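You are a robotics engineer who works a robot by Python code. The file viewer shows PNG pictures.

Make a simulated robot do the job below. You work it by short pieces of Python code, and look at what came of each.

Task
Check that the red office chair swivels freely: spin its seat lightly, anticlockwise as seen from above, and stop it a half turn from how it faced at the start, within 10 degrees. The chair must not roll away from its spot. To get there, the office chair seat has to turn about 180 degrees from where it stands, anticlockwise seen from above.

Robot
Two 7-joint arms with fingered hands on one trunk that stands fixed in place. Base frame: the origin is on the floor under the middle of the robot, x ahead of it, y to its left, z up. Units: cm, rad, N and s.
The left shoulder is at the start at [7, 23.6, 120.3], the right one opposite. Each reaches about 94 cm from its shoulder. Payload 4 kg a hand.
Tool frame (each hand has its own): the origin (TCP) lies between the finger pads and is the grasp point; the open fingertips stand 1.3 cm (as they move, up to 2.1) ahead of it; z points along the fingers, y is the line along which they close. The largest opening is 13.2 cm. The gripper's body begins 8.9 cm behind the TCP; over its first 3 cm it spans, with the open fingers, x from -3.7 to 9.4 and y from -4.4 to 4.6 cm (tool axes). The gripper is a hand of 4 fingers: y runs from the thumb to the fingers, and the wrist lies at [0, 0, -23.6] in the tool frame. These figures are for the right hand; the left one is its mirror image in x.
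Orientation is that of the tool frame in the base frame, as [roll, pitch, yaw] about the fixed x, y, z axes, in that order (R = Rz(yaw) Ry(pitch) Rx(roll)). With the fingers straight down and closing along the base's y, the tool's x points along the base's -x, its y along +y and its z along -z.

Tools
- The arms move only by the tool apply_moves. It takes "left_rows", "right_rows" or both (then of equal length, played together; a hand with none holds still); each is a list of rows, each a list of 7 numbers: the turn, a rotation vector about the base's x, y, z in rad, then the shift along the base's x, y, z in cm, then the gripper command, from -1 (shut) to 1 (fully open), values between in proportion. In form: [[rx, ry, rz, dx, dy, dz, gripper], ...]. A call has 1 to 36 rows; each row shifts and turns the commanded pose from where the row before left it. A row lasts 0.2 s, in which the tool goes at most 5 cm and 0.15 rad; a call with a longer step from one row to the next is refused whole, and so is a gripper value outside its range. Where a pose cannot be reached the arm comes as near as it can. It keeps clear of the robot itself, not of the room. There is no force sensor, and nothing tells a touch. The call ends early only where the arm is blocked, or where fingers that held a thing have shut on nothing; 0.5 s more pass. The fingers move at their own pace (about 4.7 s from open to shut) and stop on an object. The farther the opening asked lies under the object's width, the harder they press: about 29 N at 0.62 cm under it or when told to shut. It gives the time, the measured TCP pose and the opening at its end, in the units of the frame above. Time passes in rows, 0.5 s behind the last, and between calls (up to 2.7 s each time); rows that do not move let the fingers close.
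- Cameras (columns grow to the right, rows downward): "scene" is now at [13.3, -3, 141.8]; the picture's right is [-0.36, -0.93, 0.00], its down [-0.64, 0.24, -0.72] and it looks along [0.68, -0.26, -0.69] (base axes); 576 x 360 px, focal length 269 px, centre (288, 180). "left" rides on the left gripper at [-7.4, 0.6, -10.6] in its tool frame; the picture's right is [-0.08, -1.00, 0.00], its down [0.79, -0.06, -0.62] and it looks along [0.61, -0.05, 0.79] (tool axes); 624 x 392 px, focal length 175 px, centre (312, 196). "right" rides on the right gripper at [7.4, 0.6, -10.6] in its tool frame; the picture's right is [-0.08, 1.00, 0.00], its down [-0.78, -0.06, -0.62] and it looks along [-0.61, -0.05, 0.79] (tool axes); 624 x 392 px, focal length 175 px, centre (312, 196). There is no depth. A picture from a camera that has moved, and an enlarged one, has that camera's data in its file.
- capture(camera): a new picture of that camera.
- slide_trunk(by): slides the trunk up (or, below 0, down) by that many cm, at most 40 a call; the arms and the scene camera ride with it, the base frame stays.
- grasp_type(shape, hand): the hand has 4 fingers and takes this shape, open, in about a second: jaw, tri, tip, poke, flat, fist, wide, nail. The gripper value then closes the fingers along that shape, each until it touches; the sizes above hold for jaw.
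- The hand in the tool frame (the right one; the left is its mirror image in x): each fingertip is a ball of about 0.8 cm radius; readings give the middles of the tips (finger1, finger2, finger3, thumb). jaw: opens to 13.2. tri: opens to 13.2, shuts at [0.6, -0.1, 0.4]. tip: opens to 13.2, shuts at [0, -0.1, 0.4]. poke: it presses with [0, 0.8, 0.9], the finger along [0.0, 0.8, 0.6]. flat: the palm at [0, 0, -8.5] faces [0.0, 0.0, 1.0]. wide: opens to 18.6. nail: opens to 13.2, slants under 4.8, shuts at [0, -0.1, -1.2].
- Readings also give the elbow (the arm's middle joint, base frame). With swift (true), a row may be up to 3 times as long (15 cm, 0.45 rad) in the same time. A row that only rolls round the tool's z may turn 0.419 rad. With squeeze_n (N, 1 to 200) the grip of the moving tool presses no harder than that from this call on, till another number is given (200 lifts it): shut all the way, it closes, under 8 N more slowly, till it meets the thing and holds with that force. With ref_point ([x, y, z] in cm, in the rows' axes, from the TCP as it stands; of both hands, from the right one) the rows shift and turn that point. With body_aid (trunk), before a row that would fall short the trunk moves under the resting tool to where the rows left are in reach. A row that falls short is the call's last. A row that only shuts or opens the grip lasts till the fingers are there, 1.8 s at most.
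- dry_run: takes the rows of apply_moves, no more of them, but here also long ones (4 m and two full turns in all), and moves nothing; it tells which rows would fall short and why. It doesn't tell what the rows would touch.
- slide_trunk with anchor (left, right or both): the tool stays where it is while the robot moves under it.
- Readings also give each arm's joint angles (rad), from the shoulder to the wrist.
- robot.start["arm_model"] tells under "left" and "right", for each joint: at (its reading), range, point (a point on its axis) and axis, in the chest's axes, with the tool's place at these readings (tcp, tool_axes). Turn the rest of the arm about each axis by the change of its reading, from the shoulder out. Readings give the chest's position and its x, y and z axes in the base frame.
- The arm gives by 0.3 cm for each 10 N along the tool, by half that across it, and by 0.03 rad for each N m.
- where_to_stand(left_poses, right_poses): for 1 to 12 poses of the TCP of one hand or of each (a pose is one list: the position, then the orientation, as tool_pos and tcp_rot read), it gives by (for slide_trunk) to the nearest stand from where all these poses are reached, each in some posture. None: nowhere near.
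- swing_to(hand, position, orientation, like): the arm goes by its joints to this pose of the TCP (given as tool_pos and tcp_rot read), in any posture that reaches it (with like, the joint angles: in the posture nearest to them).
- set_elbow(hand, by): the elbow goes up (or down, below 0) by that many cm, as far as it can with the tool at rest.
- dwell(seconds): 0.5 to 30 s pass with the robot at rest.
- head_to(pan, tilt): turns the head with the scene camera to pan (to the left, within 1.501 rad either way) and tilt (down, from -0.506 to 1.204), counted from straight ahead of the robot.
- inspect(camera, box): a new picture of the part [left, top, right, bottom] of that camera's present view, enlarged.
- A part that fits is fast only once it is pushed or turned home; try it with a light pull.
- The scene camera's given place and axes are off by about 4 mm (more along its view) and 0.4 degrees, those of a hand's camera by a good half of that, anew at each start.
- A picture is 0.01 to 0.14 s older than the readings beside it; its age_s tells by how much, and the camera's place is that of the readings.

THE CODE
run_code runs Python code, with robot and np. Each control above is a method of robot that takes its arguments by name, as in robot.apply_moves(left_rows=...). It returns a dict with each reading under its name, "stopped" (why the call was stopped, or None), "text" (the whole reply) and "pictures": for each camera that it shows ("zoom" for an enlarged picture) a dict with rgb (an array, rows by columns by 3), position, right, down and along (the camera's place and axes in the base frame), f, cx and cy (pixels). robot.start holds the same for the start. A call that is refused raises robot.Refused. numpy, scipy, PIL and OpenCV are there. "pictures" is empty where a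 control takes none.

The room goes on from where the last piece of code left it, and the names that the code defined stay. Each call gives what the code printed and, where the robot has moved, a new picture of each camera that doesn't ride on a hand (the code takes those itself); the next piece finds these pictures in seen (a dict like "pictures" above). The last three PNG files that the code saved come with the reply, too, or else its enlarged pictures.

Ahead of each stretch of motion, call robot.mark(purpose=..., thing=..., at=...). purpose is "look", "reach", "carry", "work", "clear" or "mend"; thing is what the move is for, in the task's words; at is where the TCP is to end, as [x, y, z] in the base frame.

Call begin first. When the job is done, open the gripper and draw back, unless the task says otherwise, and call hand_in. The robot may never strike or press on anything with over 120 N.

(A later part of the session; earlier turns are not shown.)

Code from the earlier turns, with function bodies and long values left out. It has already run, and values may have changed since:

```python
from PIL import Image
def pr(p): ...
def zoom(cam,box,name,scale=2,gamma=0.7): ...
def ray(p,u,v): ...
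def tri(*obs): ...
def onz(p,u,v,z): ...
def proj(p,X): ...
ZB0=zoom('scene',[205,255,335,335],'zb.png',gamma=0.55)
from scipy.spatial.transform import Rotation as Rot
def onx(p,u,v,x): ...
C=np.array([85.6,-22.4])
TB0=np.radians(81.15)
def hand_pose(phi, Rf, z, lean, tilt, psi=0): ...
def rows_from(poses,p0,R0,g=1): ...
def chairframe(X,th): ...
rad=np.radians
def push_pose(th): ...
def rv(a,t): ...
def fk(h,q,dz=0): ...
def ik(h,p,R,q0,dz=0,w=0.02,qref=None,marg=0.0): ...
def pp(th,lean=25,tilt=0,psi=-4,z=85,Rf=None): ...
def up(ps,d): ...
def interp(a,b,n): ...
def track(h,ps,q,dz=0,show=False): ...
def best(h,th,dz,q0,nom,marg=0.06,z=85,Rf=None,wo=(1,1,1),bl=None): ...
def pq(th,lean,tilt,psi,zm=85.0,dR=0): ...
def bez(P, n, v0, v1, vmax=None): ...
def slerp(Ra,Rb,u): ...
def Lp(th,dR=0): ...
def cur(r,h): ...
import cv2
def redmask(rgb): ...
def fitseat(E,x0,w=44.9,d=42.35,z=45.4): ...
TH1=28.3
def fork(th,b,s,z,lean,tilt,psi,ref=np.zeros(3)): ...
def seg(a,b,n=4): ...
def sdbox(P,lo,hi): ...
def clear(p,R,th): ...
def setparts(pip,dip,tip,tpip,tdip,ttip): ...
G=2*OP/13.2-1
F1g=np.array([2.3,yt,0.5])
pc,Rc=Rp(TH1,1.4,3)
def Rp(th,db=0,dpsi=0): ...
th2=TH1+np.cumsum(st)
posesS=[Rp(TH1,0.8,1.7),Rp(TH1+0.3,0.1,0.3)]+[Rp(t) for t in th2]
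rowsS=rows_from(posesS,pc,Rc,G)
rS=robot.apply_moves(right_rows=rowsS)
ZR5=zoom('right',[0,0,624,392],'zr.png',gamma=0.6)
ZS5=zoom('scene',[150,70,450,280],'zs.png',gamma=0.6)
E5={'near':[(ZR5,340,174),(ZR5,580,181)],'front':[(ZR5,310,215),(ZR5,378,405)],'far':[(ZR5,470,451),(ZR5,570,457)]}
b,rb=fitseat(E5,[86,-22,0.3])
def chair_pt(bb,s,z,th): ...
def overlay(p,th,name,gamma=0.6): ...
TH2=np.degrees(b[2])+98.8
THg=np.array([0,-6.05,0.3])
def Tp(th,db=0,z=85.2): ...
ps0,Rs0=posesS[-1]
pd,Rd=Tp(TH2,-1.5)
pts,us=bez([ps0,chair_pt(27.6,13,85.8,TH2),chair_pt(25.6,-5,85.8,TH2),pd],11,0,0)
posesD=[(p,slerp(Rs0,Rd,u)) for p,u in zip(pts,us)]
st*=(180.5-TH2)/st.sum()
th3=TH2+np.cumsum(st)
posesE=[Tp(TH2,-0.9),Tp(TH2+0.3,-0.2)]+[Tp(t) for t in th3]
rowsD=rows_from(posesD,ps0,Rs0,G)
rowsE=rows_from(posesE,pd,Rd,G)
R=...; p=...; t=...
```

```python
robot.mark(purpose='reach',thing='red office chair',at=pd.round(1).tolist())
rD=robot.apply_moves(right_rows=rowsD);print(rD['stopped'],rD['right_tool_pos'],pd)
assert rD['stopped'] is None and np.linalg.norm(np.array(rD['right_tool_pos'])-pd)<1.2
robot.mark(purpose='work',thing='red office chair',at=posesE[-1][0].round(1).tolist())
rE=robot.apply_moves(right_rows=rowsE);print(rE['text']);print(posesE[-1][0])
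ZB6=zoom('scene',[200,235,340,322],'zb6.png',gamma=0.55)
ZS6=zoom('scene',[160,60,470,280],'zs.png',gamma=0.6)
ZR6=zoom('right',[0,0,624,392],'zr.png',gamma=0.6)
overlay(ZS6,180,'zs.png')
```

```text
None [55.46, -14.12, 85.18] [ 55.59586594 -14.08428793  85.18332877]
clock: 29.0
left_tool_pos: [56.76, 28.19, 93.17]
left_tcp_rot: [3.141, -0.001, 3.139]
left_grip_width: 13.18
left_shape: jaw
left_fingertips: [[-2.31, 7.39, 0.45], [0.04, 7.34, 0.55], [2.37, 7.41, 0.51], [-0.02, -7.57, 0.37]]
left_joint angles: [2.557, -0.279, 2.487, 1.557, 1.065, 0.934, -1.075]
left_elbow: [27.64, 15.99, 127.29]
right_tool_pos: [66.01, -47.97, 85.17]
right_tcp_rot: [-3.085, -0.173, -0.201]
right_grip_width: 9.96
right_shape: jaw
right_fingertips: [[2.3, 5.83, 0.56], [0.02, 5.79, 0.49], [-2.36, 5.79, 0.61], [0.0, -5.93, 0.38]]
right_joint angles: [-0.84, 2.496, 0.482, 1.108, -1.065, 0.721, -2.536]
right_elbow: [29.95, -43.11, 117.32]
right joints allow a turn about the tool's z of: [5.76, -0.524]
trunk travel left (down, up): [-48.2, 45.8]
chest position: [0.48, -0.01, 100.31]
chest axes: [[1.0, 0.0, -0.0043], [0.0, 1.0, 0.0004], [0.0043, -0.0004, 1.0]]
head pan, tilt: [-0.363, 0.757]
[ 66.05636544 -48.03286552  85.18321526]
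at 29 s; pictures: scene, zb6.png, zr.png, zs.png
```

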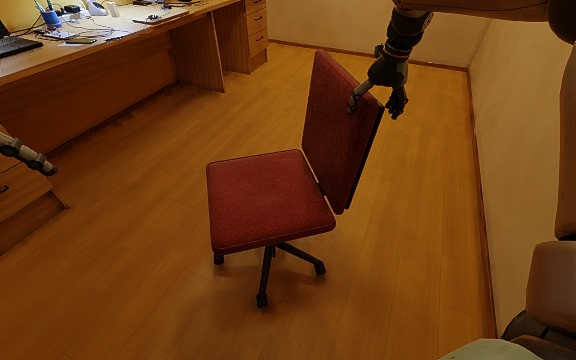

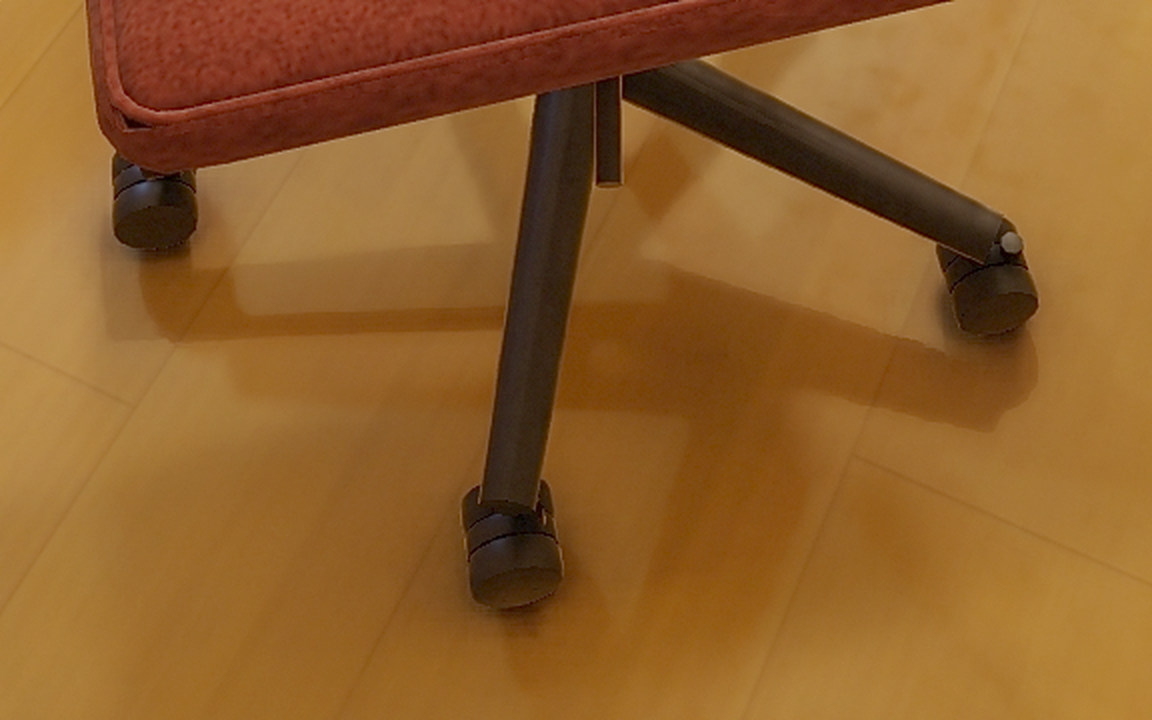

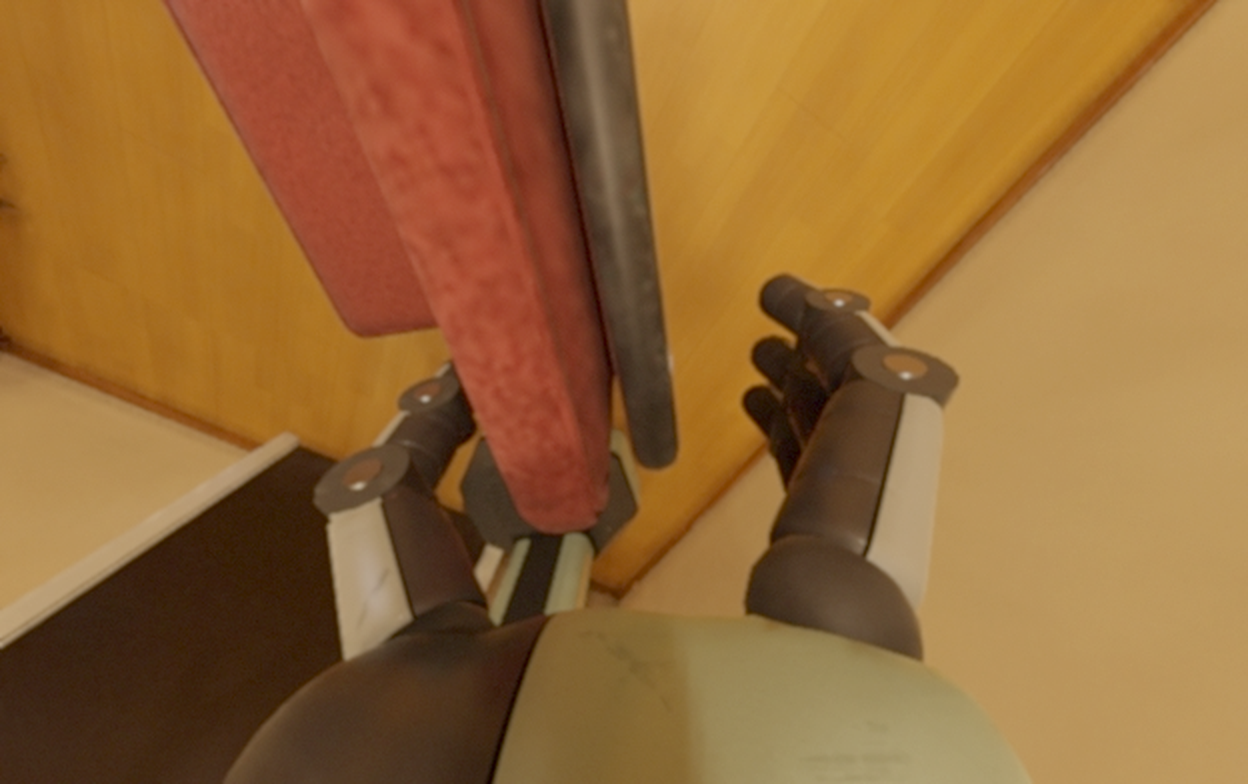

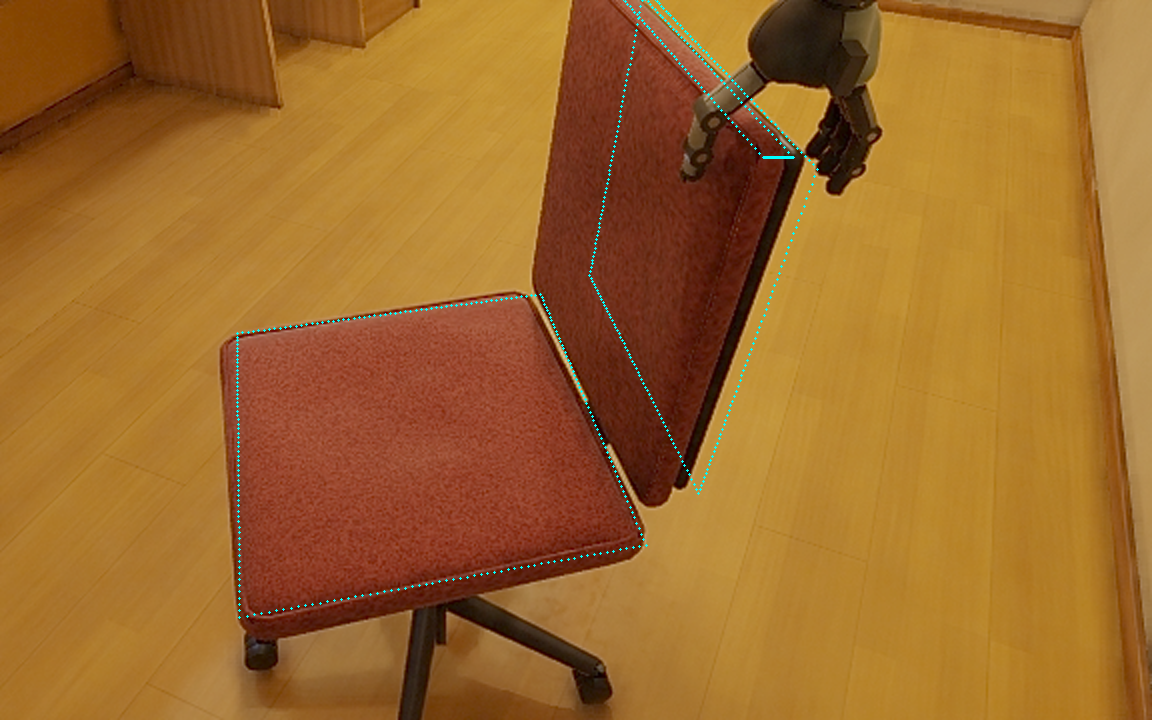

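```python
E6={'far':[(ZB6,180,113),(ZB6,690,2),(ZS6,620,545)],'near':[(ZS6,245,334),(ZS6,505,293)],'front':[(ZS6,223,360),(ZS6,244,595),(ZB6,110,40)],'back':[(ZS6,534,310),(ZS6,633,520)]}
b,rb=fitseat(E6,[86,-22,1.4]);TH3=np.degrees(b[2])+99.0;print(b,TH3,rb)
assert abs(TH3-180)<4
pf,Rf_=posesE[-1];pg=np.array([47,-38,97.])
Rg=Rot.from_rotvec([0,0,-0.45]).as_matrix()@fork(180,0,0,0,0,0,0)[1]
pts,us=bez([pf,chair_pt(25.3,-19,88.5,180),pg+[6,-5,-2],pg],10,0,0)
posesF=[(p,slerp(Rf_,Rg,u**1.7)) for p,u in zip(pts,us)]
rowsF=rows_from(posesF,pf,Rf_,1)
cl=[min(clear(p,R,180).values()) for p,R in posesF];print(cl)
t=robot.dry_run(right_rows=rowsF)['text'];print(t)
assert t.startswith('every row') and min(cl[1:])>0.3
robot.mark(purpose='clear',thing='red office chair',at=pg.tolist())
rF=robot.apply_moves(right_rows=rowsF);print(rF['stopped'],rF['right_tool_pos'],rF['right_grip_width'])
ZB7=zoom('scene',[200,235,340,322],'zb7.png',gamma=0.55)
ZS7=zoom('scene',[160,60,470,280],'zs.png',gamma=0.6)
```

```text
[ 86.03903779 -20.7462472    1.46332364] 182.84226878866139 [ 0.   0.   0.5 -0.3 -0.2  0.2 -0.3 -0.3  0.1  0.4]
[-0.2, 0.7, 1.7, 1.7, 3.6, 6.2, 9.3, 12.1, 13.8, 14.6]
every row is in reach
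right fingertips at the last pose, as now bent (base frame): [[45.4, -44.1, 96.5], [43.5, -42.8, 96.5], [41.6, -41.5, 96.4], [50.2, -33.2, 96.6]]
None [46.82, -38.03, 97.06] 13.21
at 31 s; pictures: scene, zb7.png, zs.png
```

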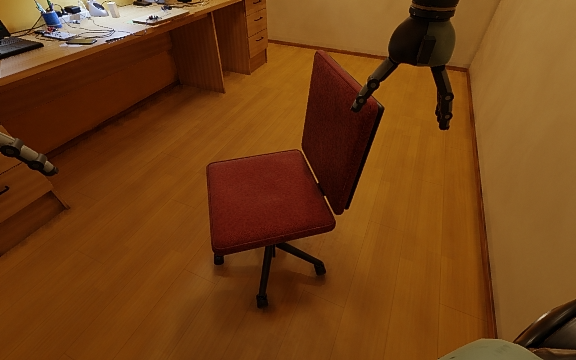

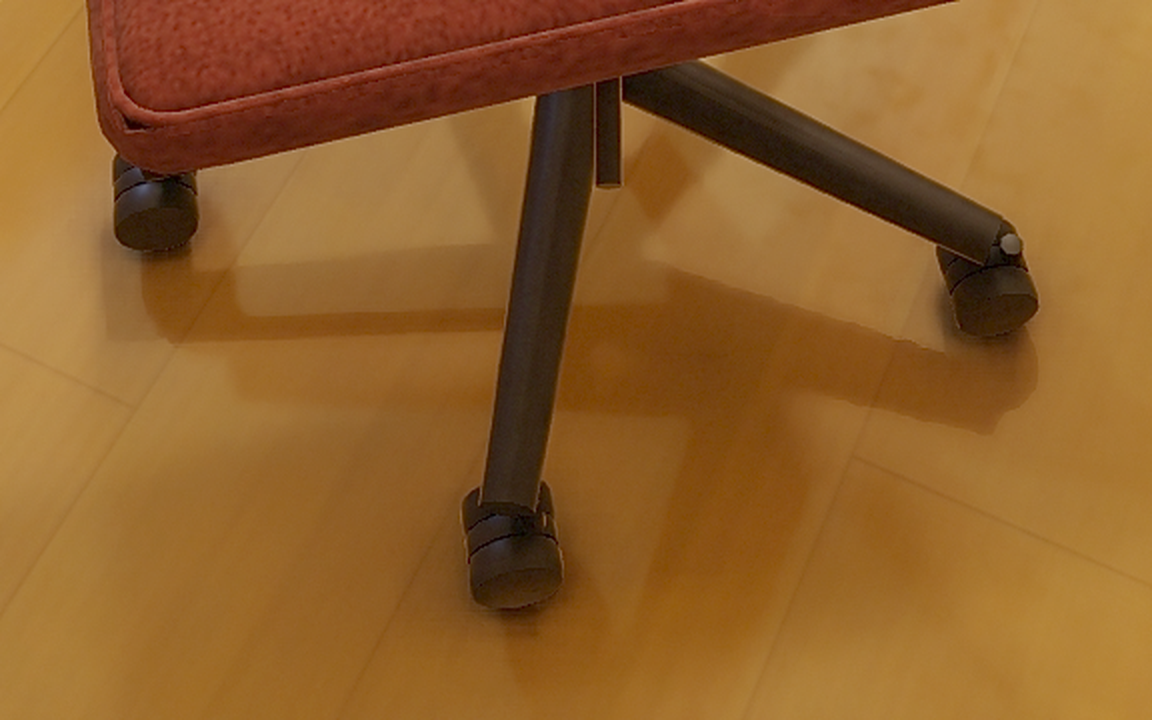

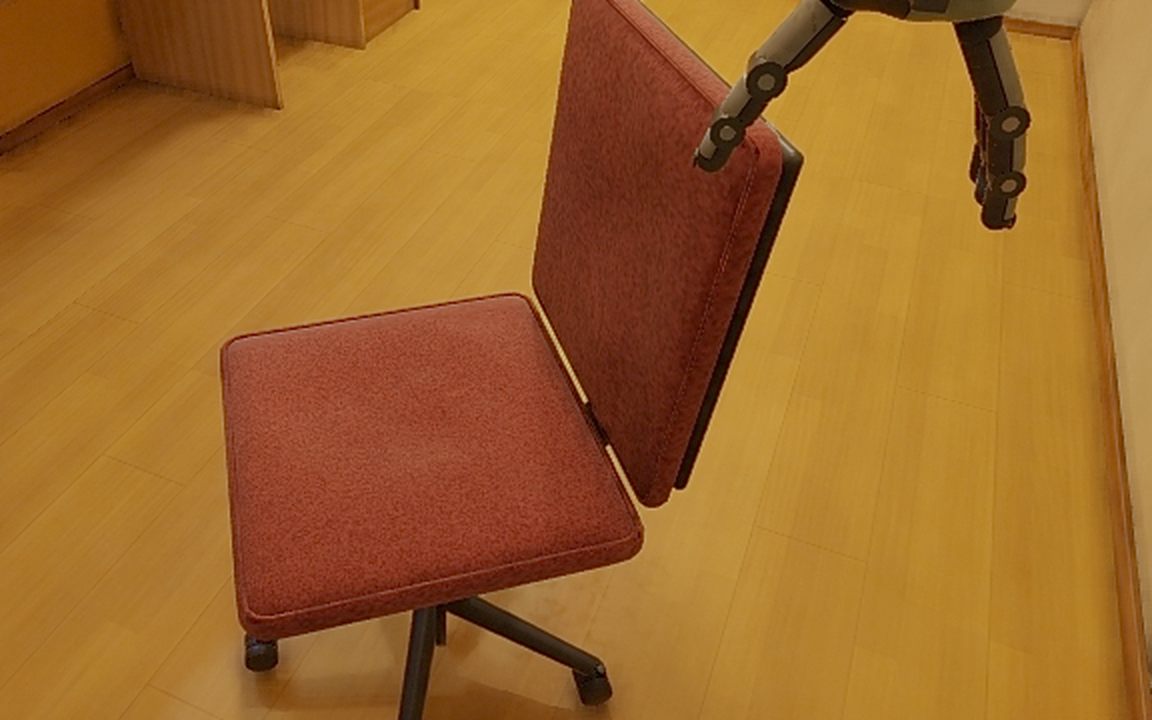

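```python
for a,b_ in (((533,590),(516,570)),((997,315),(994,300)),((180,228),(156,215))):print(onz(ZB0,*a,2.7),onz(ZB7,*b_,2.7))
E7={'far':[(ZB7,180,114),(ZB7,690,3),(ZS7,620,545)],'near':[(ZS7,245,335),(ZS7,505,293)],'front':[(ZS7,223,360),(ZS7,244,595)],'back':[(ZS7,534,310),(ZS7,633,520)]}
b,rb=fitseat(E7,[86,-22,1.4]);print(np.degrees(b[2])+99.0,rb)
```

```text
[61.4 -9.6  2.7] [61.4 -9.7  2.7]
[ 66.2 -39.8   2.7] [ 66.1 -39.9   2.7]
[88.7  4.3  2.7] [88.7  4.3  2.7]
182.81471618849906 [ 0.1  0.1  0.5 -0.2 -0.4  0.2 -0.4 -0.   0.2]
at 31 s; pictures: none, as the robot has not moved
```

Request:
hand_in()

```text
Handed in.
```

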